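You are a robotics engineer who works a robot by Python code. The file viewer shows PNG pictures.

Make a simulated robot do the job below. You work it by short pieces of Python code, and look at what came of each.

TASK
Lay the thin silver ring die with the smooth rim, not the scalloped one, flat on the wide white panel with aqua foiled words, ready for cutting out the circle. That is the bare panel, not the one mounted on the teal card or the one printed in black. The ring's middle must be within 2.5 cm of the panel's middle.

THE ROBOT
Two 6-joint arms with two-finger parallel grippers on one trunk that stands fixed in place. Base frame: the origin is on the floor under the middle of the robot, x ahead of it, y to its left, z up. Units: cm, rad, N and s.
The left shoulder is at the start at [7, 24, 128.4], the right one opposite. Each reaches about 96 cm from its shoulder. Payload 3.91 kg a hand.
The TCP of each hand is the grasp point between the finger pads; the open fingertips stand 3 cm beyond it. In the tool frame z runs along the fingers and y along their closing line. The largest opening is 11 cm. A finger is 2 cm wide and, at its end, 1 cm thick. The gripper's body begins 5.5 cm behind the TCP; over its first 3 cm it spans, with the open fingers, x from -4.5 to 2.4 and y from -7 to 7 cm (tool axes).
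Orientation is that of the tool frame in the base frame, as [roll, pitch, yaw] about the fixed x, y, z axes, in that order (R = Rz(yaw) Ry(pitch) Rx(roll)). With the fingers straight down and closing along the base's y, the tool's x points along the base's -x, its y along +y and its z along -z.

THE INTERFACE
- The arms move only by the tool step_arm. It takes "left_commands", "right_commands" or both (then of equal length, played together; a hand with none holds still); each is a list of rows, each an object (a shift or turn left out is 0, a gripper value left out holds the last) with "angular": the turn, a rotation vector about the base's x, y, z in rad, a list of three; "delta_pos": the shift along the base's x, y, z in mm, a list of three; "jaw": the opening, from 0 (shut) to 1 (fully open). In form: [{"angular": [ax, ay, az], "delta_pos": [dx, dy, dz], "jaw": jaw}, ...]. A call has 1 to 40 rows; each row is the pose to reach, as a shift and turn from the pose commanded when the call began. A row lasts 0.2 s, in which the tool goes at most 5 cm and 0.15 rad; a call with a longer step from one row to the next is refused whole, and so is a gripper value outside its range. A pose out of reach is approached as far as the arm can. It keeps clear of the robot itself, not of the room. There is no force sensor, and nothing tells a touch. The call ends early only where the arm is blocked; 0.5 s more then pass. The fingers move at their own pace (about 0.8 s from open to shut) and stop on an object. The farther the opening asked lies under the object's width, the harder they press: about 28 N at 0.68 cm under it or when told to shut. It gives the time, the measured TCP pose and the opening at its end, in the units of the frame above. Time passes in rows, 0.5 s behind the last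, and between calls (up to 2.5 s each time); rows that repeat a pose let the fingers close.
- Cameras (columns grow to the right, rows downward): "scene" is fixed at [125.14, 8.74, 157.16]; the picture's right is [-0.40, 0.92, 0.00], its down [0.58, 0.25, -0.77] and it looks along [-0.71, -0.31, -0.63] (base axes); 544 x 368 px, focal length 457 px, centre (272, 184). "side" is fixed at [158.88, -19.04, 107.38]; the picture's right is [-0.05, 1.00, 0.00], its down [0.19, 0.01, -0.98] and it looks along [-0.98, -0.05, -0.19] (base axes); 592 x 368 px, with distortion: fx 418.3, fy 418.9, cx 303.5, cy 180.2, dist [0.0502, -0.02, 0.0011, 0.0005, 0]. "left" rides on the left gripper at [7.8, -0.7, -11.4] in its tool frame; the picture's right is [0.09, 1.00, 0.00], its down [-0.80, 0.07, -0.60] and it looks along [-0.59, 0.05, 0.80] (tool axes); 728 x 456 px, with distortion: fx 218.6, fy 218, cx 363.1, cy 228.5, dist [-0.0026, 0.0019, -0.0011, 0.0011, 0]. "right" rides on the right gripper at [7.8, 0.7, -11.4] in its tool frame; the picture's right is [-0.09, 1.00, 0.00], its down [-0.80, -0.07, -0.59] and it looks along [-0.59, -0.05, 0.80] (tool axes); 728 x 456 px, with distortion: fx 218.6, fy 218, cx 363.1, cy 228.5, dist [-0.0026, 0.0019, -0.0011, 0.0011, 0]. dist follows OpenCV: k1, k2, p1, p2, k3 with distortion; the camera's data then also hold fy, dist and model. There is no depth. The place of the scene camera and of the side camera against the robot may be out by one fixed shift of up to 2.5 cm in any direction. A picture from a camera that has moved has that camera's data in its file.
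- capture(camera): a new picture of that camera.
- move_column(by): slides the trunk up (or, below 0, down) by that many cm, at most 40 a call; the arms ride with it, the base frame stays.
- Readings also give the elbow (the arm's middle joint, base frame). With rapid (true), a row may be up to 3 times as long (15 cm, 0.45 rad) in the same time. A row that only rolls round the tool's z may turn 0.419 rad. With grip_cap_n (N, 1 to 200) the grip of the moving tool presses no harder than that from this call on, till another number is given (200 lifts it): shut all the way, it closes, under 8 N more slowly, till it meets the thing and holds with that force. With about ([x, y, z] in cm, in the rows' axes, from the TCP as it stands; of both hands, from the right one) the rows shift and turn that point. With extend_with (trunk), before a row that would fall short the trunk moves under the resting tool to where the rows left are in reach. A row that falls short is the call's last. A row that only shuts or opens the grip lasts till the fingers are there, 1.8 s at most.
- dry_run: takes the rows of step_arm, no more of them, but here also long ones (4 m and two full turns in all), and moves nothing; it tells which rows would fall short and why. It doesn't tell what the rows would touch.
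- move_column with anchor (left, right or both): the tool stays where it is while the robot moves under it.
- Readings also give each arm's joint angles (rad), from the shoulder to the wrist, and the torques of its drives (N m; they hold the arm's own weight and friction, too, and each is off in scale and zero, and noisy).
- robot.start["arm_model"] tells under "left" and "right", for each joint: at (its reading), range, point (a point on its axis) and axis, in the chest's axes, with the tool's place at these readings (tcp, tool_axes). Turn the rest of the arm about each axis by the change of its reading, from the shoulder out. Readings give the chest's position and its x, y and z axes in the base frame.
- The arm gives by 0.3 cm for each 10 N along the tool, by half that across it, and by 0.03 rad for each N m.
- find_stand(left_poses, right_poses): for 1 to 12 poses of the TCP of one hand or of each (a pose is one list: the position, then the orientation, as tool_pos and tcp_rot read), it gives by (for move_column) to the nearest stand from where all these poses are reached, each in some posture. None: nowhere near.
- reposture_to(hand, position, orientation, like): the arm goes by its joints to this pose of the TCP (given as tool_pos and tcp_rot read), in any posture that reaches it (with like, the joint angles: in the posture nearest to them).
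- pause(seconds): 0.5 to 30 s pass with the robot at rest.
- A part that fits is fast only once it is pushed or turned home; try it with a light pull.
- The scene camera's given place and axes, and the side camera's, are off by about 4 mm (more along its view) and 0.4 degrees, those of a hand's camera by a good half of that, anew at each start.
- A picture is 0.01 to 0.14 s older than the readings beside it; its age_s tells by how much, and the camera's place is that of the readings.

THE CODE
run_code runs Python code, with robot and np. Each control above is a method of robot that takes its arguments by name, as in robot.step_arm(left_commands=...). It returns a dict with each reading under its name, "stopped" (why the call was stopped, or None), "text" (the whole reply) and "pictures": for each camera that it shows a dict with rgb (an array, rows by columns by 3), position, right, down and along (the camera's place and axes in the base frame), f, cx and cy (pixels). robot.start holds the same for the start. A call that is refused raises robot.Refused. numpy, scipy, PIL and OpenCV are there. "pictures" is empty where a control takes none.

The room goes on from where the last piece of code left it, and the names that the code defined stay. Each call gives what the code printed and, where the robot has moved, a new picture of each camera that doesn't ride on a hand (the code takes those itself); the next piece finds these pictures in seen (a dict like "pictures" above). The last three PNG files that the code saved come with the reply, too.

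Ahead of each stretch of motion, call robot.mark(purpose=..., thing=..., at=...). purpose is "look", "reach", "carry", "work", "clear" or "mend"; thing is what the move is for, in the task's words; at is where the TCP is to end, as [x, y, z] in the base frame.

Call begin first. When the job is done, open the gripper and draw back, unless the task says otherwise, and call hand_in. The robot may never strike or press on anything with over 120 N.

Request:
begin()

```text
The code runs in /workdir/runs/start0.
time_s: 0.0
left_tool_pos: [72.46, 23.91, 96.33]
left_tcp_rot: [3.14, -0.001, 3.141]
left_gripper_width: 11.0
left_joint angles: [0.831, 0.002, 0.0, 1.176, 0.002, -2.005, 0.0]
left_joint torques: [16.1, 1.28, 0.86, 8.91, 0.32, 0.09, -0.05]
left_elbow: [38.51, 23.96, 101.89]
right_tool_pos: [35.9, -44.24, 96.42]
right_tcp_rot: [3.14, -0.002, -3.141]
right_gripper_width: 11.01
right_joint angles: [-0.414, 1.566, 0.0, 2.248, 1.297, -1.255, 0.719]
right_joint torques: [4.84, 19.7, -0.52, 3.91, 0.26, -0.04, 0.16]
right_elbow: [8.8, -64.98, 127.39]
trunk travel left (down, up): [-77.9, 16.1]
chest position: [0.24, -0.09, 128.32]
chest axes: [[1.0, 0.0, -0.0028], [0.0, 1.0, 0.0014], [0.0028, -0.0014, 1.0]]
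at 0 s; pictures: scene, side
```

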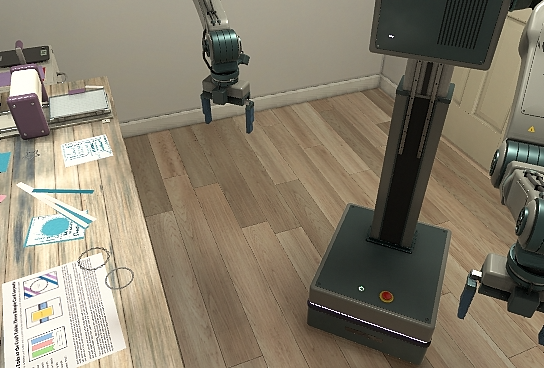

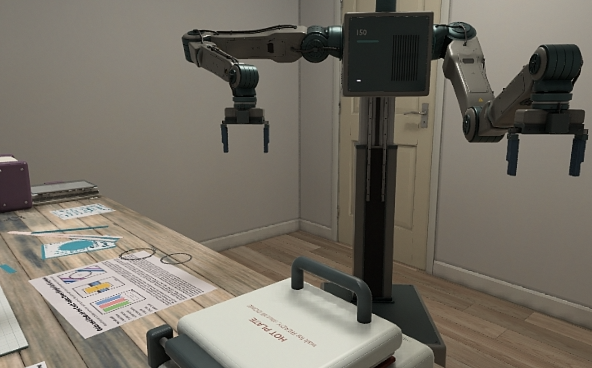

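```python
from PIL import Image
import cv2, json
print(robot.start.keys())
print(robot.start['text'])
print(robot.start['arm_model'])
P=robot.start['pictures']
for k,v in P.items():
    print(k,{a:b for a,b in v.items() if a!='rgb'})
def up(rgb,box,s,name):
    im=Image.fromarray(rgb).crop(box); im=im.resize((im.width*s,im.height*s),Image.LANCZOS); im.save(name)
up(P['scene']['rgb'],(0,110,190,368),5,'a.png')
up(P['side']['rgb'],(0,170,260,368),5,'b.png')
r=robot.capture(camera='right'); l=robot.capture(camera='left')
print({a:b for a,b in r['pictures']['right'].items() if a!='rgb'})
Image.fromarray(np.vstack([r['pictures']['right']['rgb'],l['pictures']['left']['rgb']])).save('c.png')
```

```text
dict_keys(['stopped', 'text', 'time_s', 'left_tool_pos', 'left_tcp_rot', 'left_gripper_width', 'left_joint angles', 'left_joint torques', 'left_elbow', 'right_tool_pos', 'right_tcp_rot', 'right_gripper_width', 'right_joint angles', 'right_joint torques', 'right_elbow', 'trunk travel left (down, up)', 'chest position', 'chest axes', 'pictures', 'arm_model'])
time_s: 0.0
left_tool_pos: [72.46, 23.91, 96.33]
left_tcp_rot: [3.14, -0.001, 3.141]
left_gripper_width: 11.0
left_joint angles: [0.831, 0.002, 0.0, 1.176, 0.002, -2.005, 0.0]
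left_joint torques: [16.1, 1.28, 0.86, 8.91, 0.32, 0.09, -0.05]
left_elbow: [38.51, 23.96, 101.89]
right_tool_pos: [35.9, -44.24, 96.42]
right_tcp_rot: [3.14, -0.002, -3.141]
right_gripper_width: 11.01
right_joint angles: [-0.414, 1.566, 0.0, 2.248, 1.297, -1.255, 0.719]
right_joint torques: [4.84, 19.7, -0.52, 3.91, 0.26, -0.04, 0.16]
right_elbow: [8.8, -64.98, 127.39]
trunk travel left (down, up): [-77.9, 16.1]
chest position: [0.24, -0.09, 128.32]
chest axes: [[1.0, 0.0, -0.0028], [0.0, 1.0, 0.0014], [0.0028, -0.0014, 1.0]]
{'left': {'at': [0.83095, 0.00087, 0.0, 1.17565, 0.00122, -2.00486, 0.00017], 'range': [[-1.15192, 2.96706], [-0.40143, 2.56563], [0.0, 0.0], [0.03491, 2.51327], [-2.86234, 2.86234], [-2.00713, 2.00713], [-3.00197, 3.00197]], 'point': [[6.64, 16.76, 0.07], [6.64, 24.18, 0.05], [15.74, 24.18, -8.21], [38.34, 24.18, -26.02], [49.62, 24.19, -22.94], [71.78, 24.21, -12.54], [71.8, 24.2, -18.04]], 'axis': [[0.0, -1.0, 0.0014], [0.6721, 0.001, 0.7405], [0.0, 0.0, 0.0], [0.0006, -1.0, 0.0008], [-0.9053, -0.0009, -0.4247], [0.0001, -1.0, 0.0019], [-0.0047, 0.0019, 1.0]], 'slides': [False, False, False, False, False, False, False], 'tcp': [71.87, 24.17, -31.54], 'tool_axes': [[-1.0, -0.0004, -0.0047], [-0.0004, 1.0, -0.0019], [0.0047, -0.0019, -1.0]]}, 'right': {'at': [-0.41382, 1.56486, 0.0, 2.24746, 1.29678, -1.25454, 0.71925], 'range': [[-1.15192, 2.96706], [-0.40143, 2.56563], [0.0, 0.0], [0.03491, 2.51327], [-2.86234, 2.86234], [-2.00713, 2.00713], [-3.00197, 3.00197]], 'point': [[6.64, -16.4, 0.11], [6.64, -23.82, 0.12], [6.61, -36.12, 0.07], [8.37, -64.82, -0.84], [17.77, -59.18, -4.91], [35.3, -43.86, -12.47], [35.33, -43.87, -17.97]], 'axis': [[0.0, -1.0, 0.0014], [-0.9167, 0.0006, 0.3996], [0.0, 0.0, 0.0], [0.3995, -0.0046, 0.9167], [0.7162, 0.6257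, -0.309], [0.6589, -0.7522, 0.0042], [0.0044, -0.0018, -1.0]], 'slides': [False, False, False, False, False, False, False], 'tcp': [35.38, -43.89, -31.47], 'tool_axes': [[-1.0, -0.0001, -0.0044], [-0.0001, 1.0, -0.0018], [0.0044, -0.0018, -1.0]]}}
scene {'position': array([125.14,   8.74, 157.16]), 'right': array([-0.3952,  0.9186,  0.    ]), 'down': array([ 0.5819,  0.2503, -0.7737]), 'along': array([-0.7108, -0.3058, -0.6335]), 'f': 457.3, 'cx': 272.0, 'cy': 184.0, 'age_s': 0.127}
right {'position': array([ 28.25, -43.57, 107.97]), 'right': array([ 8.800e-02,  9.961e-01, -1.000e-04]), 'down': array([ 0.8018, -0.0707,  0.5934]), 'along': array([ 0.5911, -0.0523, -0.8049]), 'f': 218.6, 'cx': 363.1, 'cy': 228.5, 'fy': 218.0, 'dist': array([-0.0026,  0.0019, -0.0011,  0.0011,  0.    ]), 'model': 'radial', 'age_s': 0.129}
left {'position': array([ 64.67,  23.33, 107.59]), 'right': array([-0.0896,  0.996 ,  0.002 ]), 'down': array([0.8017, 0.0709, 0.5936]), 'along': array([ 0.5911,  0.0547, -0.8047]), 'f': 218.6, 'cx': 363.1, 'cy': 228.5, 'fy': 218.0, 'dist': array([-0.0026,  0.0019, -0.0011,  0.0011,  0.    ]), 'model': 'radial', 'age_s': 0.126}
side {'position': array([158.88, -19.04, 107.38]), 'right': array([-0.0521,  0.9986,  0.    ]), 'down': array([ 0.1853,  0.0097, -0.9826]), 'along': array([-0.9813, -0.0512, -0.1856]), 'f': 418.3, 'cx': 303.5, 'cy': 180.2, 'fy': 418.9, 'dist': array([ 0.0502, -0.02  ,  0.0011,  0.0005,  0.    ]), 'model': 'radial', 'age_s': 0.129}
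{'position': array([ 28.25, -43.57, 107.97]), 'right': array([ 8.800e-02,  9.961e-01, -1.000e-04]), 'down': array([ 0.8018, -0.0707,  0.5934]), 'along': array([ 0.5911, -0.0523, -0.8049]), 'f': 218.6, 'cx': 363.1, 'cy': 228.5, 'fy': 218.0, 'dist': array([-0.0026,  0.0019, -0.0011,  0.0011,  0.    ]), 'model': 'radial', 'age_s': 0.129}
at 0 s; pictures: a.png, b.png, c.png
```

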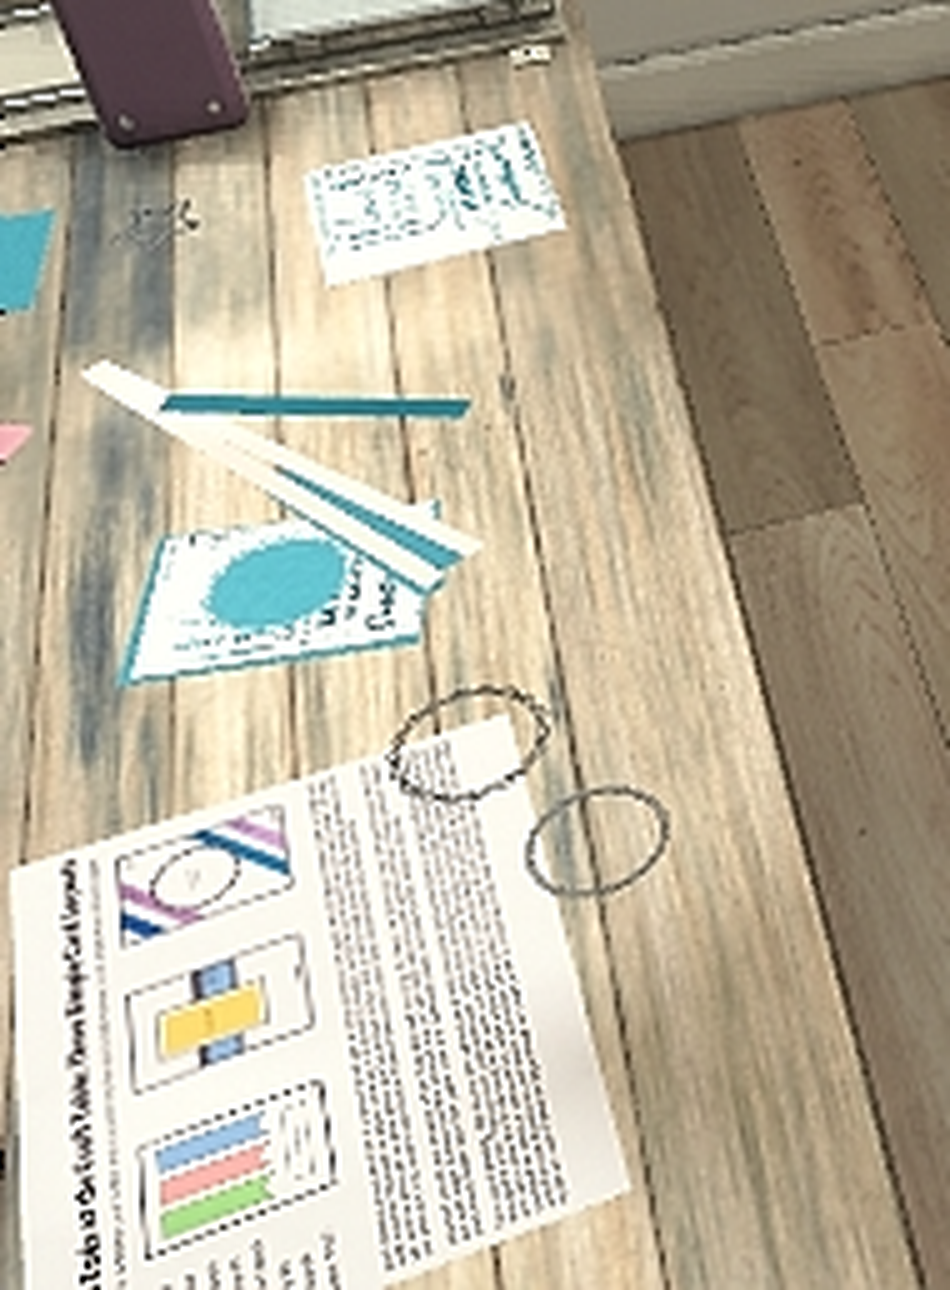

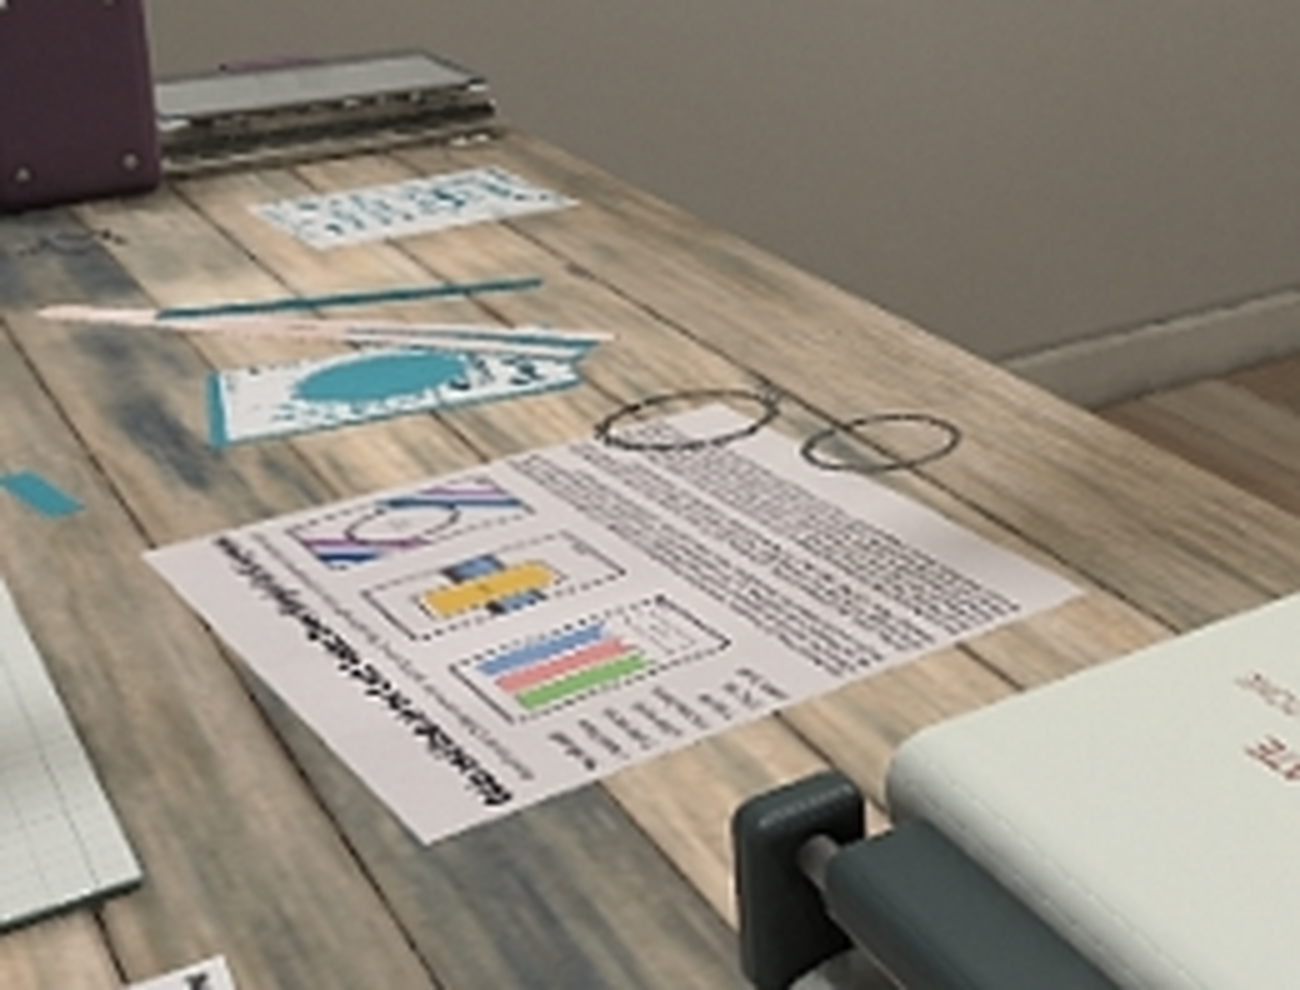

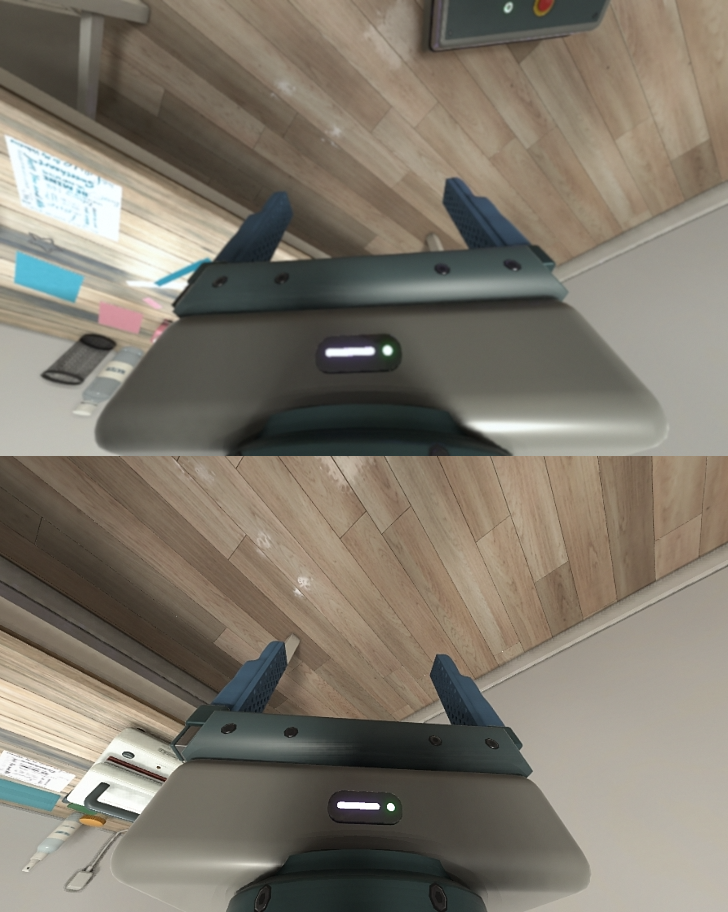

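```python
def ray(c,u,v):
    fx=c['f']; fy=c.get('fy',fx)
    K=np.array([[fx,0,c['cx']],[0,fy,c['cy']],[0,0,1.]])
    d=np.array(c.get('dist',np.zeros(5)),float)
    p=cv2.undistortPoints(np.array([[[u,v]]],float),K,d)[0,0]
    r=p[0]*np.array(c['right'])+p[1]*np.array(c['down'])+np.array(c['along'])
    return np.array(c['position'],float), r/np.linalg.norm(r)
def proj(c,X):
    X=np.atleast_2d(X).astype(float)-np.array(c['position'])
    Xc=np.stack([X@c['right'],X@c['down'],X@c['along']],1)
    fx=c['f']; fy=c.get('fy',fx)
    K=np.array([[fx,0,c['cx']],[0,fy,c['cy']],[0,0,1.]])
    d=np.array(c.get('dist',np.zeros(5)),float)
    return cv2.projectPoints(Xc,np.zeros(3),np.zeros(3),K,d)[0][:,0]
def onz(c,u,v,z):
    o,r=ray(c,u,v); return o+r*(z-o[2])/r[2]
def tri(*obs):
    A=np.zeros((3,3));b=np.zeros(3);R=[]
    for c,u,v in obs:
        o,r=ray(c,u,v);M=np.eye(3)-np.outer(r,r);A+=M;b+=M@o;R.append((o,M))
    X=np.linalg.solve(A,b)
    return X,[np.linalg.norm(M@(X-o)) for o,M in R]
S,D=P['scene'],P['side']
R0=r['pictures']['right'];L0=l['pictures']['left']
def a(x,y): return (S,x/5-.5,110+y/5-.5)
def b(x,y): return (D,x/5-.5,170+y/5-.5)
pairs={'ring':(a(598,842),b(881,442)),'scal':(a(470,743),b(686,420)),'sheetA':(a(508,716),b(725,404)),'sheetB':(a(630,1190),b(1085,594)),'sheetC':(a(10,869),b(142,552)),
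'pan1':(a(304,171),b(248,208)),'pan2':(a(527,122),b(500,166)),'pan3':(a(566,229),b(580,203)),'pan4':(a(327,285),b(322,250)),'card':(a(119,686),b(211,448)),'strip':(a(470,402),b(541,281))}
for k,v in pairs.items(): print(k,*[np.round(x,2) for x in tri(*v)])
up(R0['rgb'],(0,100,240,340),4,'a.png')
up(L0['rgb'],(0,250,240,456),4,'b.png')
```

```text
ring [ 77.64 -49.59  75.28] [0.25 0.25]
scal [ 75.18 -58.91  75.2 ] [0.21 0.21]
sheetA [ 73.14 -58.21  75.23] [0.1 0.1]
sheetB [ 91.21 -37.54  75.17] [0.25 0.25]
sheetC [ 89.42 -72.33  75.5 ] [0.07 0.07]
pan1 [  41.05 -100.64   75.09] [0.03 0.03]
pan2 [ 31.19 -90.96  75.34] [0.03 0.03]
pan3 [ 39.58 -81.44  75.13] [0.15 0.15]
pan4 [ 49.88 -90.66  75.15] [0.05 0.05]
card [ 79.07 -76.82  75.29] [0.15 0.15]
strip [ 55.09 -75.74  75.09] [0.12 0.12]
at 0 s; pictures: a.png, b.png
```

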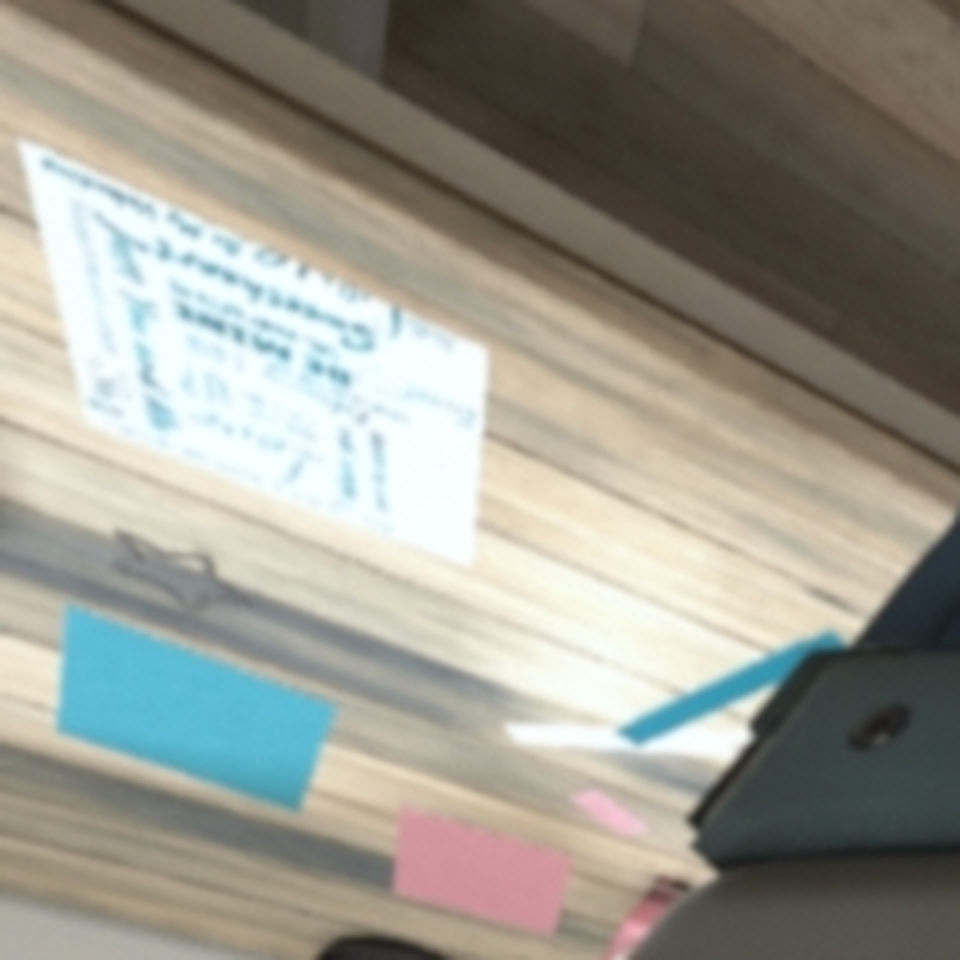

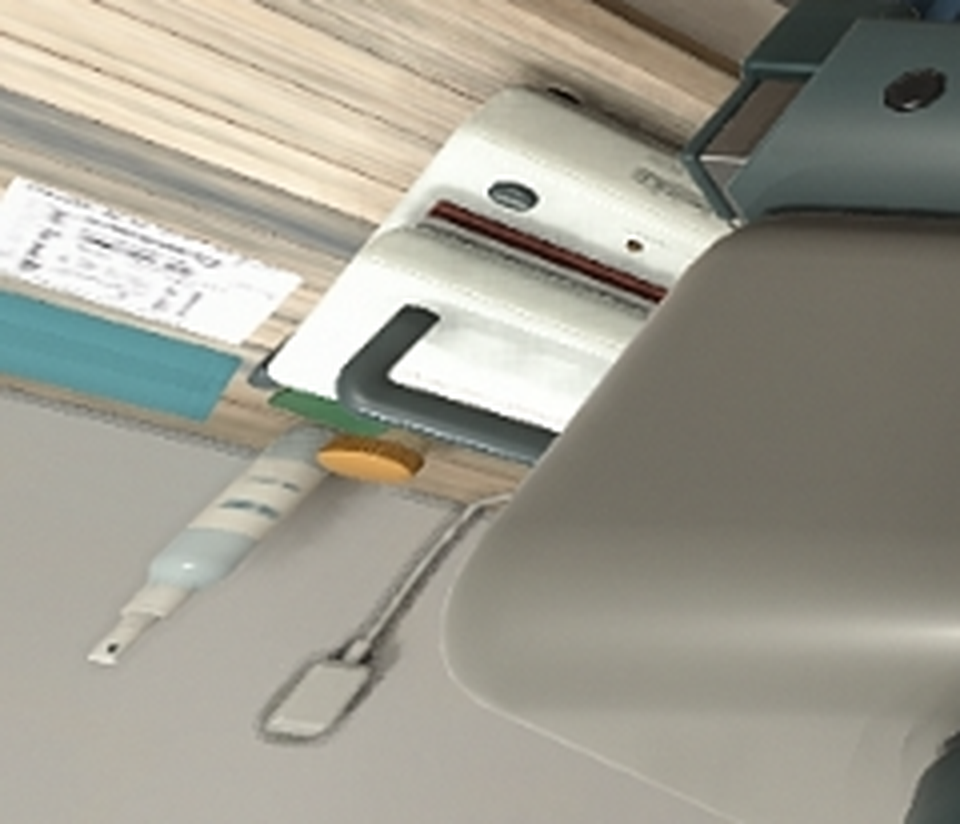

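```python
def rc(x,y): return (R0,x/4-.5,100+y/4-.5)
for k,p in zip(['pan2','pan3','pan4','pan1'],[(18,139),(489,352),(472,568),(88,420)]):
    X,_=tri(*pairs[k])
    print(k,X.round(2),[onz(*rc(*p),z).round(2) for z in (74,75,76)], proj(R0,X).round(1), rc(*p)[1:])
from scipy.spatial.transform import Rotation as Rot
def toolR(rd,h): return Rot.from_euler('xyz',rd[h+'_tcp_rot']).as_matrix()
def draw(c,pts,box,s,name):
    im=Image.fromarray(c['rgb']).crop(box); im=np.array(im.resize((im.width*s,im.height*s),Image.BICUBIC))
    for u,v in proj(c,pts):
        cv2.circle(im,(int((u+.5-box[0])*s),int((v+.5-box[1])*s)),2,(255,0,0),-1)
    if name: Image.fromarray(im).save(name)
    return im
def tips(rd,h):
    Rm=toolR(rd,h);p=np.array(rd[h+'_tool_pos']);w=rd[h+'_gripper_width']/2
    return np.array([p+Rm@[x,sg*(w+t),3] for x in(-1,1) for sg in(-1,1) for t in (0,1)])
T=np.vstack([tips(robot.start,'left'),tips(robot.start,'right')])
i1=draw(S,T,(185,65,275,145),8,None);i2=draw(S,T,(454,260,544,350),8,None)
i3=draw(D,T,(200,90,290,170),8,None);i4=draw(D,T,(500,100,590,190),8,None)
Image.fromarray(np.hstack([np.vstack([i1,i2]),np.vstack([i3,i4])])).save('a.png')
draw(R0,T[8:],(180,150,560,300),3,'b.png');
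```

```text
pan2 [ 31.19 -90.96  75.34] [array([ 31.61, -96.63,  74.  ]), array([ 31.52, -95.07,  75.  ]), array([ 31.42, -93.51,  76.  ])] [[ 25.9 129.9]] (4.0, 134.25)
pan3 [ 39.58 -81.44  75.13] [array([ 40.99, -85.96,  74.  ]), array([ 40.62, -84.71,  75.  ]), array([ 40.24, -83.46,  76.  ])] [[135.3 180.4]] (121.75, 187.5)
pan4 [ 49.88 -90.66  75.15] [array([ 52.16, -95.75,  74.  ]), array([ 51.46, -94.21,  75.  ]), array([ 50.75, -92.68,  76.  ])] [[128.  234.5]] (117.5, 241.5)
pan1 [  41.05 -100.64   75.09] [array([  42.63, -106.21,   74.  ]), array([  42.21, -104.36,   75.  ]), array([  41.79, -102.52,   76.  ])] [[ 34.3 197.2]] (21.5, 204.5)
at 0 s; pictures: a.png, b.png
```

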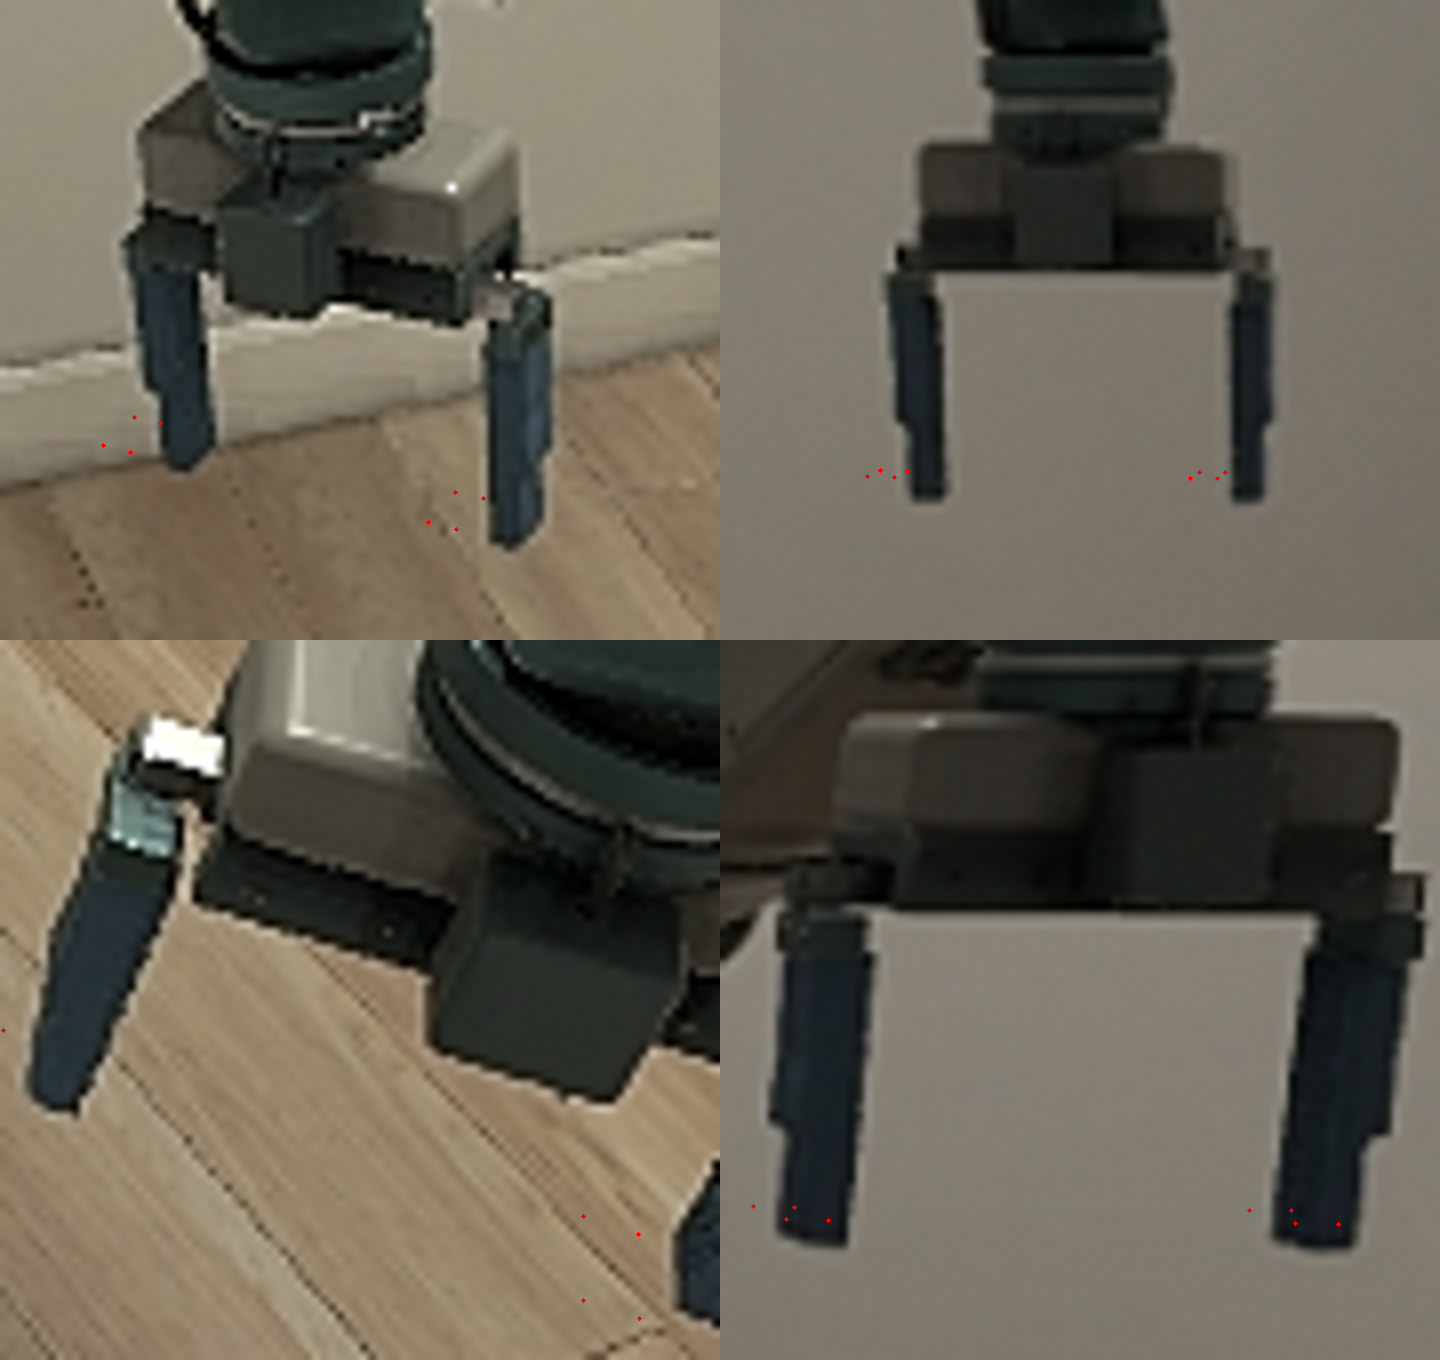

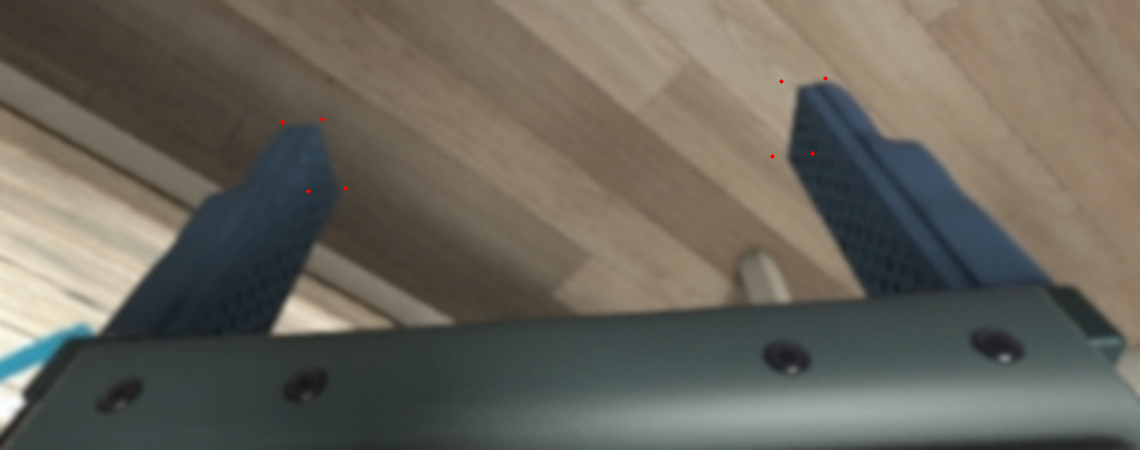

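```python
from scipy.optimize import least_squares
def adj(c,dp,dr):
    c2=dict(c);Rm=Rot.from_rotvec(dr).as_matrix()
    c2['position']=np.array(c['position'])+dp
    for k in('right','down','along'): c2[k]=Rm@np.array(c[k])
    return c2
def tipc(rd,h,sg):
    return np.array(rd[h+'_tool_pos'])+toolR(rd,h)@[0,sg*(rd[h+'_gripper_width']/2+.55),2.95]
st=robot.start
known=[('S',tipc(st,'right',-1),(185+184/8-.5,65+460/8-.5)),('S',tipc(st,'right',1),(185+512/8-.5,65+538/8-.5)),
('D',tipc(st,'right',-1),(200+208/8-.5,90+498/8-.5)),('D',tipc(st,'right',1),(200+527/8-.5,90+499/8-.5)),
('S',tipc(st,'left',-1),(454+55/8-.5,260+455/8-.5)),('D',tipc(st,'left',-1),(500+93/8-.5,100+601/8-.5)),('D',tipc(st,'left',1),(500+594/8-.5,100+605/8-.5))]
names=list(pairs)
robs={k:rc(*p)[1:] for k,p in zip(['pan2','pan3','pan4','pan1'],[(18,139),(489,352),(472,568),(88,420)])}
def cams(x): return {'S':adj(S,x[0:3]+x[3:6],x[6:9]),'D':adj(D,x[0:3]+x[9:12],x[12:15]),'R':adj(R0,x[15:18],x[18:21])}
def res(x):
    C=cams(x);o=[x[0:3]/1.5,x[3:6]/.3,x[6:9]/.005,x[9:12]/.3,x[12:15]/.005,x[15:18]/.2,x[18:21]/.004]
    for k,X,uv in known: o.append((proj(C[k],X)[0]-uv)/.7)
    for i,n in enumerate(names):
        X=np.array([x[22+2*i],x[23+2*i],x[21]])
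        o.append((proj(C['S'],X)[0]-pairs[n][0][1:])/.5);o.append((proj(C['D'],X)[0]-pairs[n][1][1:])/.5)
        if n in robs:o.append((proj(C['R'],X)[0]-robs[n])/.7)
    return np.concatenate(o)
x0=np.r_[np.zeros(21),75,np.concatenate([tri(*pairs[n])[0][:2] for n in names])]
sol=least_squares(res,x0);x=sol.x
print(sol.cost,x[:22].round(3)); print(np.sqrt(np.diag(np.linalg.inv(sol.jac.T@sol.jac)))[21:24])
W={n:np.array([x[22+2*i],x[23+2*i],x[21]]) for i,n in enumerate(names)}
for n in W: print(n,W[n].round(2))
C=cams(x); zt=x[21]
def ortho(c,cx,cy,half,z,px=20):
    n=int(2*half*px);g=(np.arange(n)+.5)/px-half
    X=np.stack([cx-g[:,None]+0*g[None],cy-g[None]+0*g[:,None],np.full((n,n),z)],-1).reshape(-1,3)
    uv=proj(c,X).reshape(n,n,2).astype(np.float32)
    return cv2.remap(c['rgb'],uv[...,0],uv[...,1],cv2.INTER_CUBIC)
Image.fromarray(ortho(C['S'],62,-75,40,zt,12)).save('a.png')
Image.fromarray(np.hstack([ortho(C[k],*W['ring'][:2],8,zt,40) for k in 'SD'])).save('b.png')
```

```text
8.765144396946335 [ 8.3000e-01 -1.3920e+00  8.2100e-01 -2.4300e-01 -3.6400e-01 -1.4000e-02
 -1.0000e-03  1.0000e-03 -1.0000e-03  2.7600e-01  3.0800e-01  4.7000e-02
 -1.0000e-03  1.0000e-03  1.0000e-03 -6.3000e-02  6.7000e-02 -7.8000e-02
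  1.0000e-03 -0.0000e+00 -2.0000e-03  7.6094e+01]
[0.17731988 0.19212044 0.18077367]
ring [ 78.08 -51.19  76.09]
scal [ 75.67 -60.51  76.09]
sheetA [ 73.61 -59.81  76.09]
sheetB [ 91.78 -39.04  76.09]
sheetC [ 89.68 -74.27  76.09]
pan1 [  41.62 -102.19   76.09]
pan2 [ 31.21 -92.99  76.09]
pan3 [ 40.03 -83.1   76.09]
pan4 [ 50.42 -92.28  76.09]
card [ 79.47 -78.61  76.09]
strip [ 55.64 -77.31  76.09]
at 0 s; pictures: a.png, b.png
```

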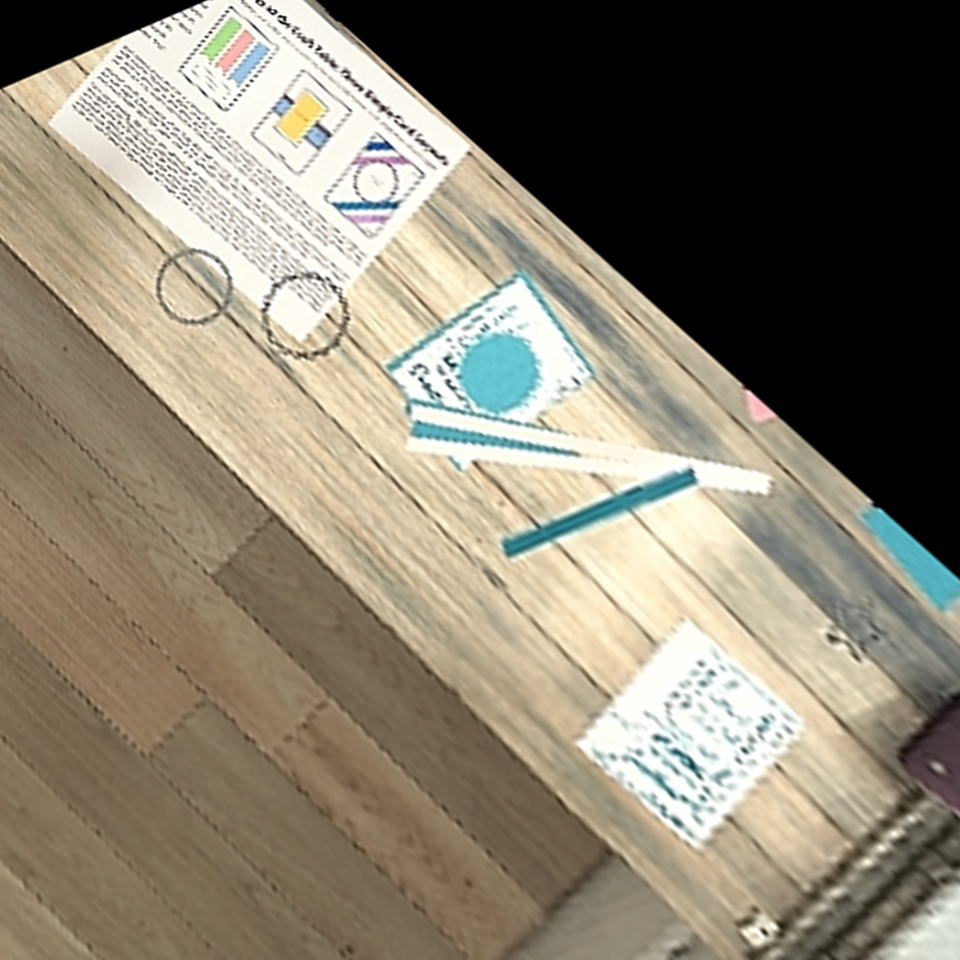

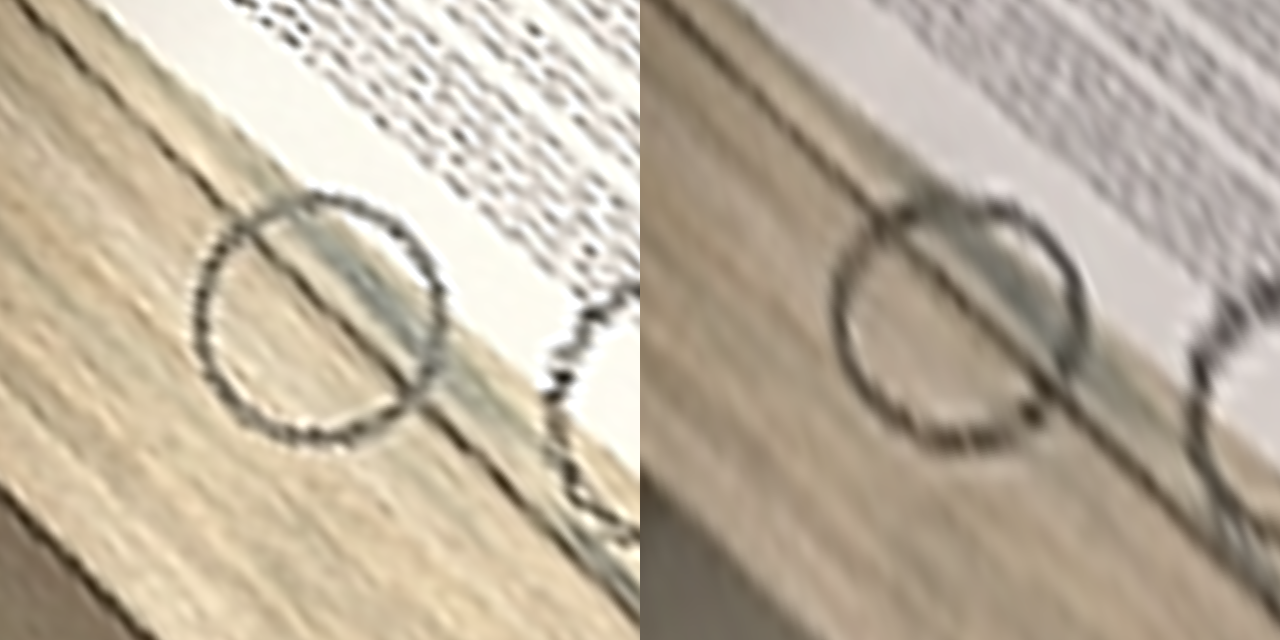

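```python
am=robot.start['arm_model']['right']
def fk(q,chest=np.array(st['chest position']),cax=np.array(st['chest axes']).T):
    Rm=np.eye(3);t=np.zeros(3);pts=[]
    for i in range(7):
        p=np.array(am['point'][i]);ax=np.array(am['axis'][i])
        pts.append(Rm@p+t)
        if np.linalg.norm(ax)<.5: continue
        Ri=Rot.from_rotvec(ax/np.linalg.norm(ax)*(q[i]-am['at'][i])).as_matrix()
        t=Rm@(p-Ri@p)+t;Rm=Rm@Ri
    return chest+cax@(Rm@np.array(am['tcp'])+t), cax@Rm@np.array(am['tool_axes']).T, chest+(cax@np.array(pts).T).T
q0=np.array(st['right_joint angles']);print(fk(q0)[:2])
for e in (0.035,.2,.3,.4,.5,.6,.8):
    q=q0.copy();q[3]=e;p=fk(q)[2];print(e,np.linalg.norm(p[5]-p[1]))
pan=np.mean([W['pan%d'%i] for i in(1,2,3,4)],0);print(pan)
yaw=np.pi-0.718
for tgt in ([78.08,-51.19,79.1],[78.08,-51.19,86],[*pan[:2],79.1],[*pan[:2],85]):
    print(tgt,robot.find_stand(right_poses=[[*map(float,tgt),np.pi,0,yaw]])['text'])
print(robot.find_stand(right_poses=[[78.08,-51.19,79.1,np.pi,0,yaw],[78.08,-51.19,85,np.pi,0,yaw],[*map(float,pan[:2]),79.1,np.pi,0,yaw-.4],[*map(float,pan[:2]),85,np.pi,0,yaw-.4]]))
```

```text
(array([ 35.51589055, -43.9386909 ,  96.70985964]), array([[-1.00001240e+00, -1.23962054e-03,  9.39914545e-04],
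       [-1.22907506e-03,  1.00000090e+00, -1.37137683e-03],
       [-9.38403233e-04, -1.37208992e-03, -1.00001482e+00]]))
0.035 77.05456589600676
0.2 77.01261675451033
0.3 76.73314294245576
0.4 76.2626977641223
0.5 75.60247216923005
0.6 74.7541382806414
0.8 72.50221785449492
[ 40.82263467 -92.63908408  76.09400452]
[78.08, -51.19, 79.1] by: None
[78.08, -51.19, 86] by: None
[np.float64(40.82263466811911), np.float64(-92.63908408131147), 79.1] by: None
[np.float64(40.82263466811911), np.float64(-92.63908408131147), 85] by: None
{'stopped': None, 'text': 'by: None', 'by': None, 'pictures': {}}
at 0 s; pictures: scene, side
```

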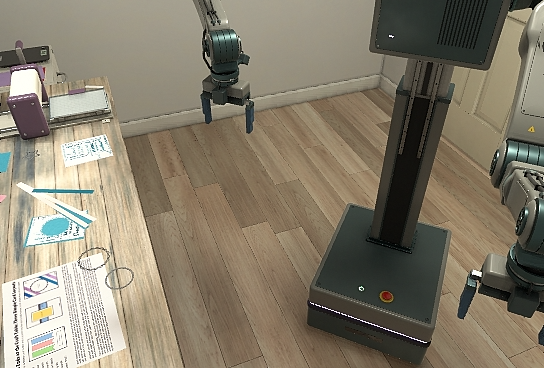

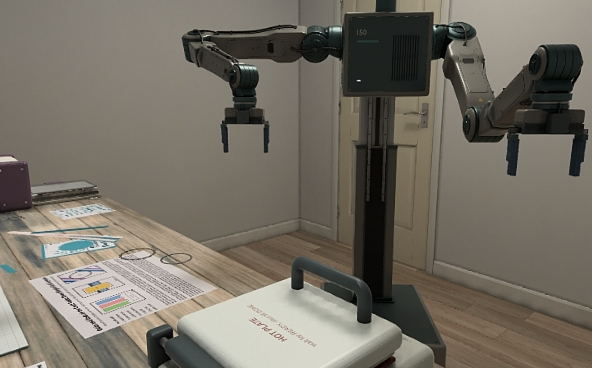

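```python
sh=np.array([6.9,-23.9])
def mkR(head,lean,leandir=None):
    # head: azimuth of tool -x ; lean: fingers point outward along leandir
    R=Rot.from_euler('xyz',[np.pi,0,np.pi+head])
    ld=head if leandir is None else leandir
    return (Rot.from_rotvec(-lean*np.array([-np.sin(ld),np.cos(ld),0]))*R)
def pose(p,R): return [*map(float,p),*map(float,R.as_euler('xyz'))]
print(mkR(0,.1).as_matrix().round(2))
for nm,c in (('ring',W['ring']),('pan',pan)):
    d=c[:2]-sh;az=np.arctan2(d[1],d[0]);print(nm,np.linalg.norm(d),az)
    for back in (0,.5,1,1.5,2,3,4):
        p=np.r_[c[:2]-back*d/np.linalg.norm(d),79.1]
        print(' back',back,robot.find_stand(right_poses=[pose(p,mkR(az,0))])['by'])
    for ln in (2,4,6,8,10,15,20):
        R=mkR(az,np.radians(ln));p=np.r_[c[:2],76.1]-R.apply([0,0,3])
        print(' lean',ln,robot.find_stand(right_poses=[pose(p,R)])['by'])
```

```text
[[-1.   0.   0.1]
 [ 0.   1.   0. ]
 [-0.1  0.  -1. ]]
ring 76.23108577757206 -0.36616594274225706
 back 0 None
 back 0.5 None
 back 1 None
 back 1.5 None
 back 2 None
 back 3 -30.0
 back 4 -30.0
 lean 2 None
 lean 4 None
 lean 6 None
 lean 8 -30.0
 lean 10 -30.0
 lean 15 -30.0
 lean 20 -30.0
pan 76.65381153709373 -1.1123634345771012
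 back 0 None
 back 0.5 None
 back 1 None
 back 1.5 None
 back 2 None
 back 3 None
 back 4 -30.0
 lean 2 None
 lean 4 None
 lean 6 None
 lean 8 None
 lean 10 -30.0
 lean 15 -30.0
 lean 20 -20.0
at 0 s; pictures: scene, side
```

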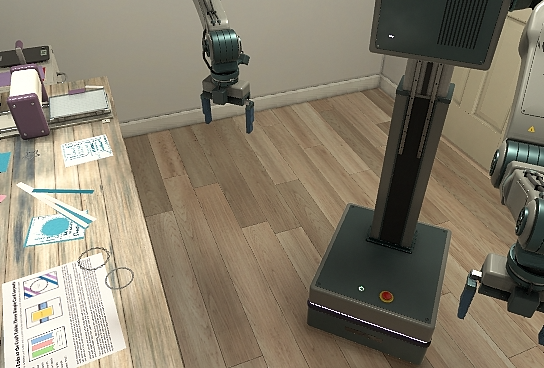

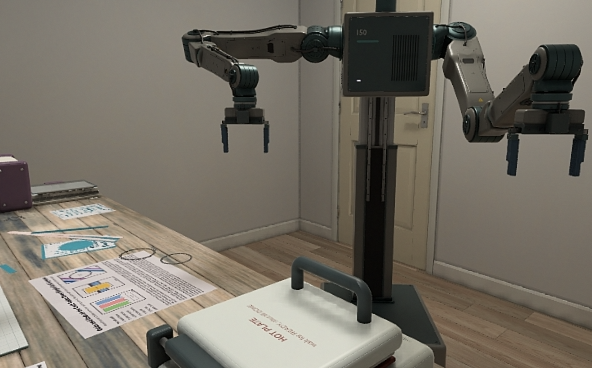

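```python
def cur(rd,h='right'): return np.array(rd[h+'_tool_pos']),Rot.from_euler('xyz',rd[h+'_tcp_rot'])
def row(p0,R0_,p,R,jaw=None):
    o={'delta_pos':[float(v) for v in (np.array(p)-p0)*10],'angular':[float(v) for v in (R*R0_.inv()).as_rotvec()]}
    if jaw is not None:o['jaw']=float(jaw)
    return o
p0,Rr=cur(st)
c=W['ring'];d=c[:2]-sh;az=np.arctan2(d[1],d[0])
for back in (0,1,2,2.5,3):
    p=np.r_[c[:2]-back*d/np.linalg.norm(d),79.1+30]
    print(back,robot.dry_run(right_commands=[row(p0,Rr,p,mkR(-.718,0))])['text'])
```

```text
0 right hand would fall short: row 1 (row 1: joint 2 at its end (1 is at the shoulder); short by 19.9 cm and 0.332 rad; another posture of the arm reaches the last pose; with extend_with the robot looks for a place from which the rows are in reach)
1 right hand would fall short: row 1 (row 1: joint 2 at its end (1 is at the shoulder); short by 19.1 cm and 0.314 rad; another posture of the arm reaches the last pose; with extend_with the robot looks for a place from which the rows are in reach)
2 right hand would fall short: row 1 (row 1: joint 2 at its end (1 is at the shoulder); short by 18.3 cm and 0.314 rad; another posture of the arm reaches the last pose; with extend_with the robot looks for a place from which the rows are in reach)
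2.5 right hand would fall short: row 1 (row 1: joint 2 at its end (1 is at the shoulder); short by 17.7 cm and 0.297 rad; another posture of the arm reaches the last pose; with extend_with the robot looks for a place from which the rows are in reach)
3 right hand would fall short: row 1 (row 1: joint 2 at its end (1 is at the shoulder); short by 17.4 cm and 0.297 rad; another posture of the arm reaches the last pose; with extend_with the robot looks for a place from which the rows are in reach)
at 0 s; pictures: scene, side
```

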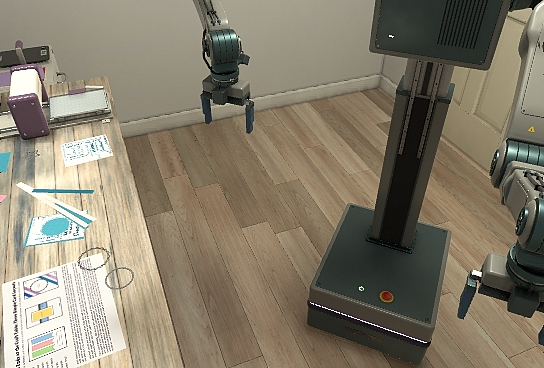

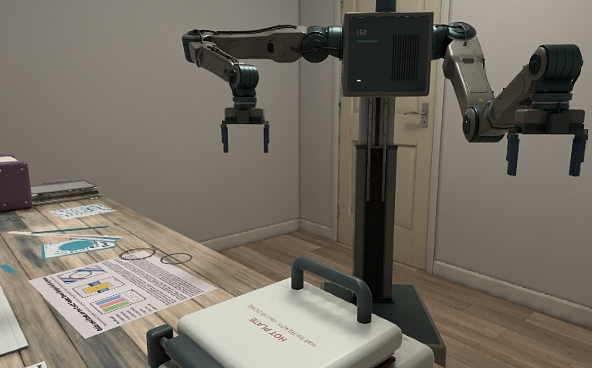

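```python
rng=np.array(am['range']);idx=[0,1,3,4,5,6]
def ik(p,R,qs,dz=0):
    ch=np.array(st['chest position'])+[0,0,dz]
    def f(z):
        q=np.zeros(7);q[idx]=z;pp,RR,_=fk(q,ch)
        return np.r_[pp-p,20*(Rot.from_matrix(RR)*R.inv()).as_rotvec()]
    s=least_squares(f,np.clip(np.array(qs)[idx],rng[idx,0]+1e-3,rng[idx,1]-1e-3),bounds=(rng[idx,0],rng[idx,1]));q=np.zeros(7);q[idx]=s.x
    return q,np.linalg.norm(s.fun)
Rg=mkR(-.718,0)
hov=np.array([73.5,-49.0,96.0])
qh,e=ik(hov,Rg,[1.,.35,0,.7,0,-1.7,0.3]);print(qh.round(3),e)
for t in np.linspace(0,1,11):
    pp,RR,pts=fk(q0+(qh-q0)*t);print(round(t,1),pp.round(1),RR[:,2].round(2),pts[3].round(1))
for dz in (-10,-20,-29):
    q,e=ik(hov,Rg,qh,dz);print(dz,q.round(2),round(e,3))
for nm,p,R in (('ring up',np.r_[W['ring'][:2],85],Rg),('ring',np.r_[W['ring'][:2],79],Rg),('pan up',np.r_[pan[:2],84],mkR(-1.1,0)),('pan',np.r_[pan[:2],79.1],mkR(-1.1,0))):
    q,e=ik(p,R,qh,-29);print(nm,q.round(2),round(e,3),fk(q,np.array(st['chest position'])+[0,0,-29])[2][3].round(1))
```

```text
[ 0.971  0.381  0.     0.805  0.218 -1.805  0.449] 2.597079001498329e-14
0.0 [ 35.5 -43.9  96.7] [ 0. -0. -1.] [  8.6 -64.9 127.4]
0.1 [ 41.5 -49.4  97.5] [ 0.14 -0.07 -0.99] [  7.4 -64.6 123. ]
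0.2 [ 46.1 -54.8  98.2] [ 0.23 -0.13 -0.96] [  7.5 -63.7 118.4]
0.3 [ 49.7 -59.4  98.5] [ 0.28 -0.18 -0.94] [  8.9 -62.3 113.9]
0.4 [ 52.6 -62.9  98. ] [ 0.29 -0.21 -0.93] [ 11.5 -60.3 110. ]
0.5 [ 55.4 -64.9  96.9] [ 0.28 -0.22 -0.94] [ 15.1 -57.8 106.8]
0.6 [ 58.5 -65.1  95.5] [ 0.24 -0.19 -0.95] [ 19.6 -54.9 104.6]
0.7 [ 62.  -63.4  94.2] [ 0.2  -0.15 -0.97] [ 24.6 -51.5 103.6]
0.8 [ 65.8 -60.   93.6] [ 0.14 -0.09 -0.99] [ 29.8 -47.7 104. ]
0.9 [ 69.8 -55.1  94.2] [ 0.07 -0.04 -1.  ] [ 34.8 -43.6 105.6]
1.0 [ 73.5 -49.   96. ] [-0. -0. -1.] [ 39.4 -39.2 108.6]
-10 [ 1.08  0.39  0.    0.89  0.2  -1.99  0.45] 0.0
-20 [ 1.32  0.38  0.    0.69  0.11 -2.01  0.4 ] 2.689
-29 [ 1.65  0.36  0.    0.29 -0.03 -2.01  0.35] 2.938
ring up [ 1.45  0.37  0.    0.38  0.05 -1.83  0.36] 0.0 [ 45.  -38.8  96.6]
ring [ 1.35  0.37  0.    0.4   0.08 -1.77  0.37] 0.0 [ 44.6 -38.8  93. ]
pan up [ 1.36  1.13  0.    0.3   0.19 -1.77  0.02] 0.0 [ 24.4 -61.   97.7]
pan [ 1.19  1.13  0.    0.32  0.34 -1.71  0.04] 0.0 [ 23.7 -61.1  94.9]
at 0 s; pictures: none, as the robot has not moved
```

```python
from scipy.spatial.transform import Slerp
def smooth(t): return t*t*(3-2*t)
def line_rows(p0,R0_,p1,R1,n,j0=None,j1=None,sag=0):
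    sl=Slerp([0,1],Rot.concatenate([R0_,R1]));rows=[]
    for i in range(1,n+1):
        s=smooth(i/n);p=p0+(np.array(p1)-p0)*s+np.array([0,0,-sag*np.sin(np.pi*s)])
        rows.append(row(p0,R0_,p,sl(s),None if j1 is None else j0+(j1-j0)*s))
    return rows
hov=np.array([76.0,-50.3,96.0])
for sag in (0,1,2,4):
    rows=line_rows(p0,Rr,hov,Rg,15,1,.76,sag)
    print(sag,robot.dry_run(right_commands=rows)['text'])
qh,e=ik(hov,Rg,qh);print(qh.round(2),e)
for dz,z in ((-12,84),(-19,84),(-26,84)):
    q,e=ik(np.r_[hov[:2],z],Rg,qh,dz);print(dz,q.round(2),round(e,3))
```

```text
0 right hand would fall short: row 6, 7, 8, 9, 10, 11, 12 (row 6: joint 5 at its end (1 is at the shoulder); short by 2.7 cm and 0.052 rad; another posture of the arm reaches the last pose; with extend_with the robot looks for a place from which the rows are in reach)
1 right hand would fall short: row 6, 7, 8, 9, 10, 11 (row 6: joint 5 at its end (1 is at the shoulder); short by 1.8 cm and 0.035 rad; another posture of the arm reaches the last pose; with extend_with the robot looks for a place from which the rows are in reach)
2 right hand would fall short: row 7, 8, 9 (row 7: joint 5 at its end (1 is at the shoulder); short by 4.0 cm and 0.07 rad; another posture of the arm reaches the last pose; with extend_with the robot looks for a place from which the rows are in reach)
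4 every row is in reach
[ 1.1   0.37  0.    0.55  0.16 -1.68  0.4 ] 7.284458138784784e-13
-12 [ 1.1   0.37  0.    0.55  0.16 -1.68  0.4 ] 0.0
-19 [ 1.15  0.38  0.    0.65  0.16 -1.83  0.41] 0.0
-26 [ 1.24  0.38  0.    0.68  0.13 -1.94  0.4 ] 0.0
at 0 s; pictures: scene, side
```

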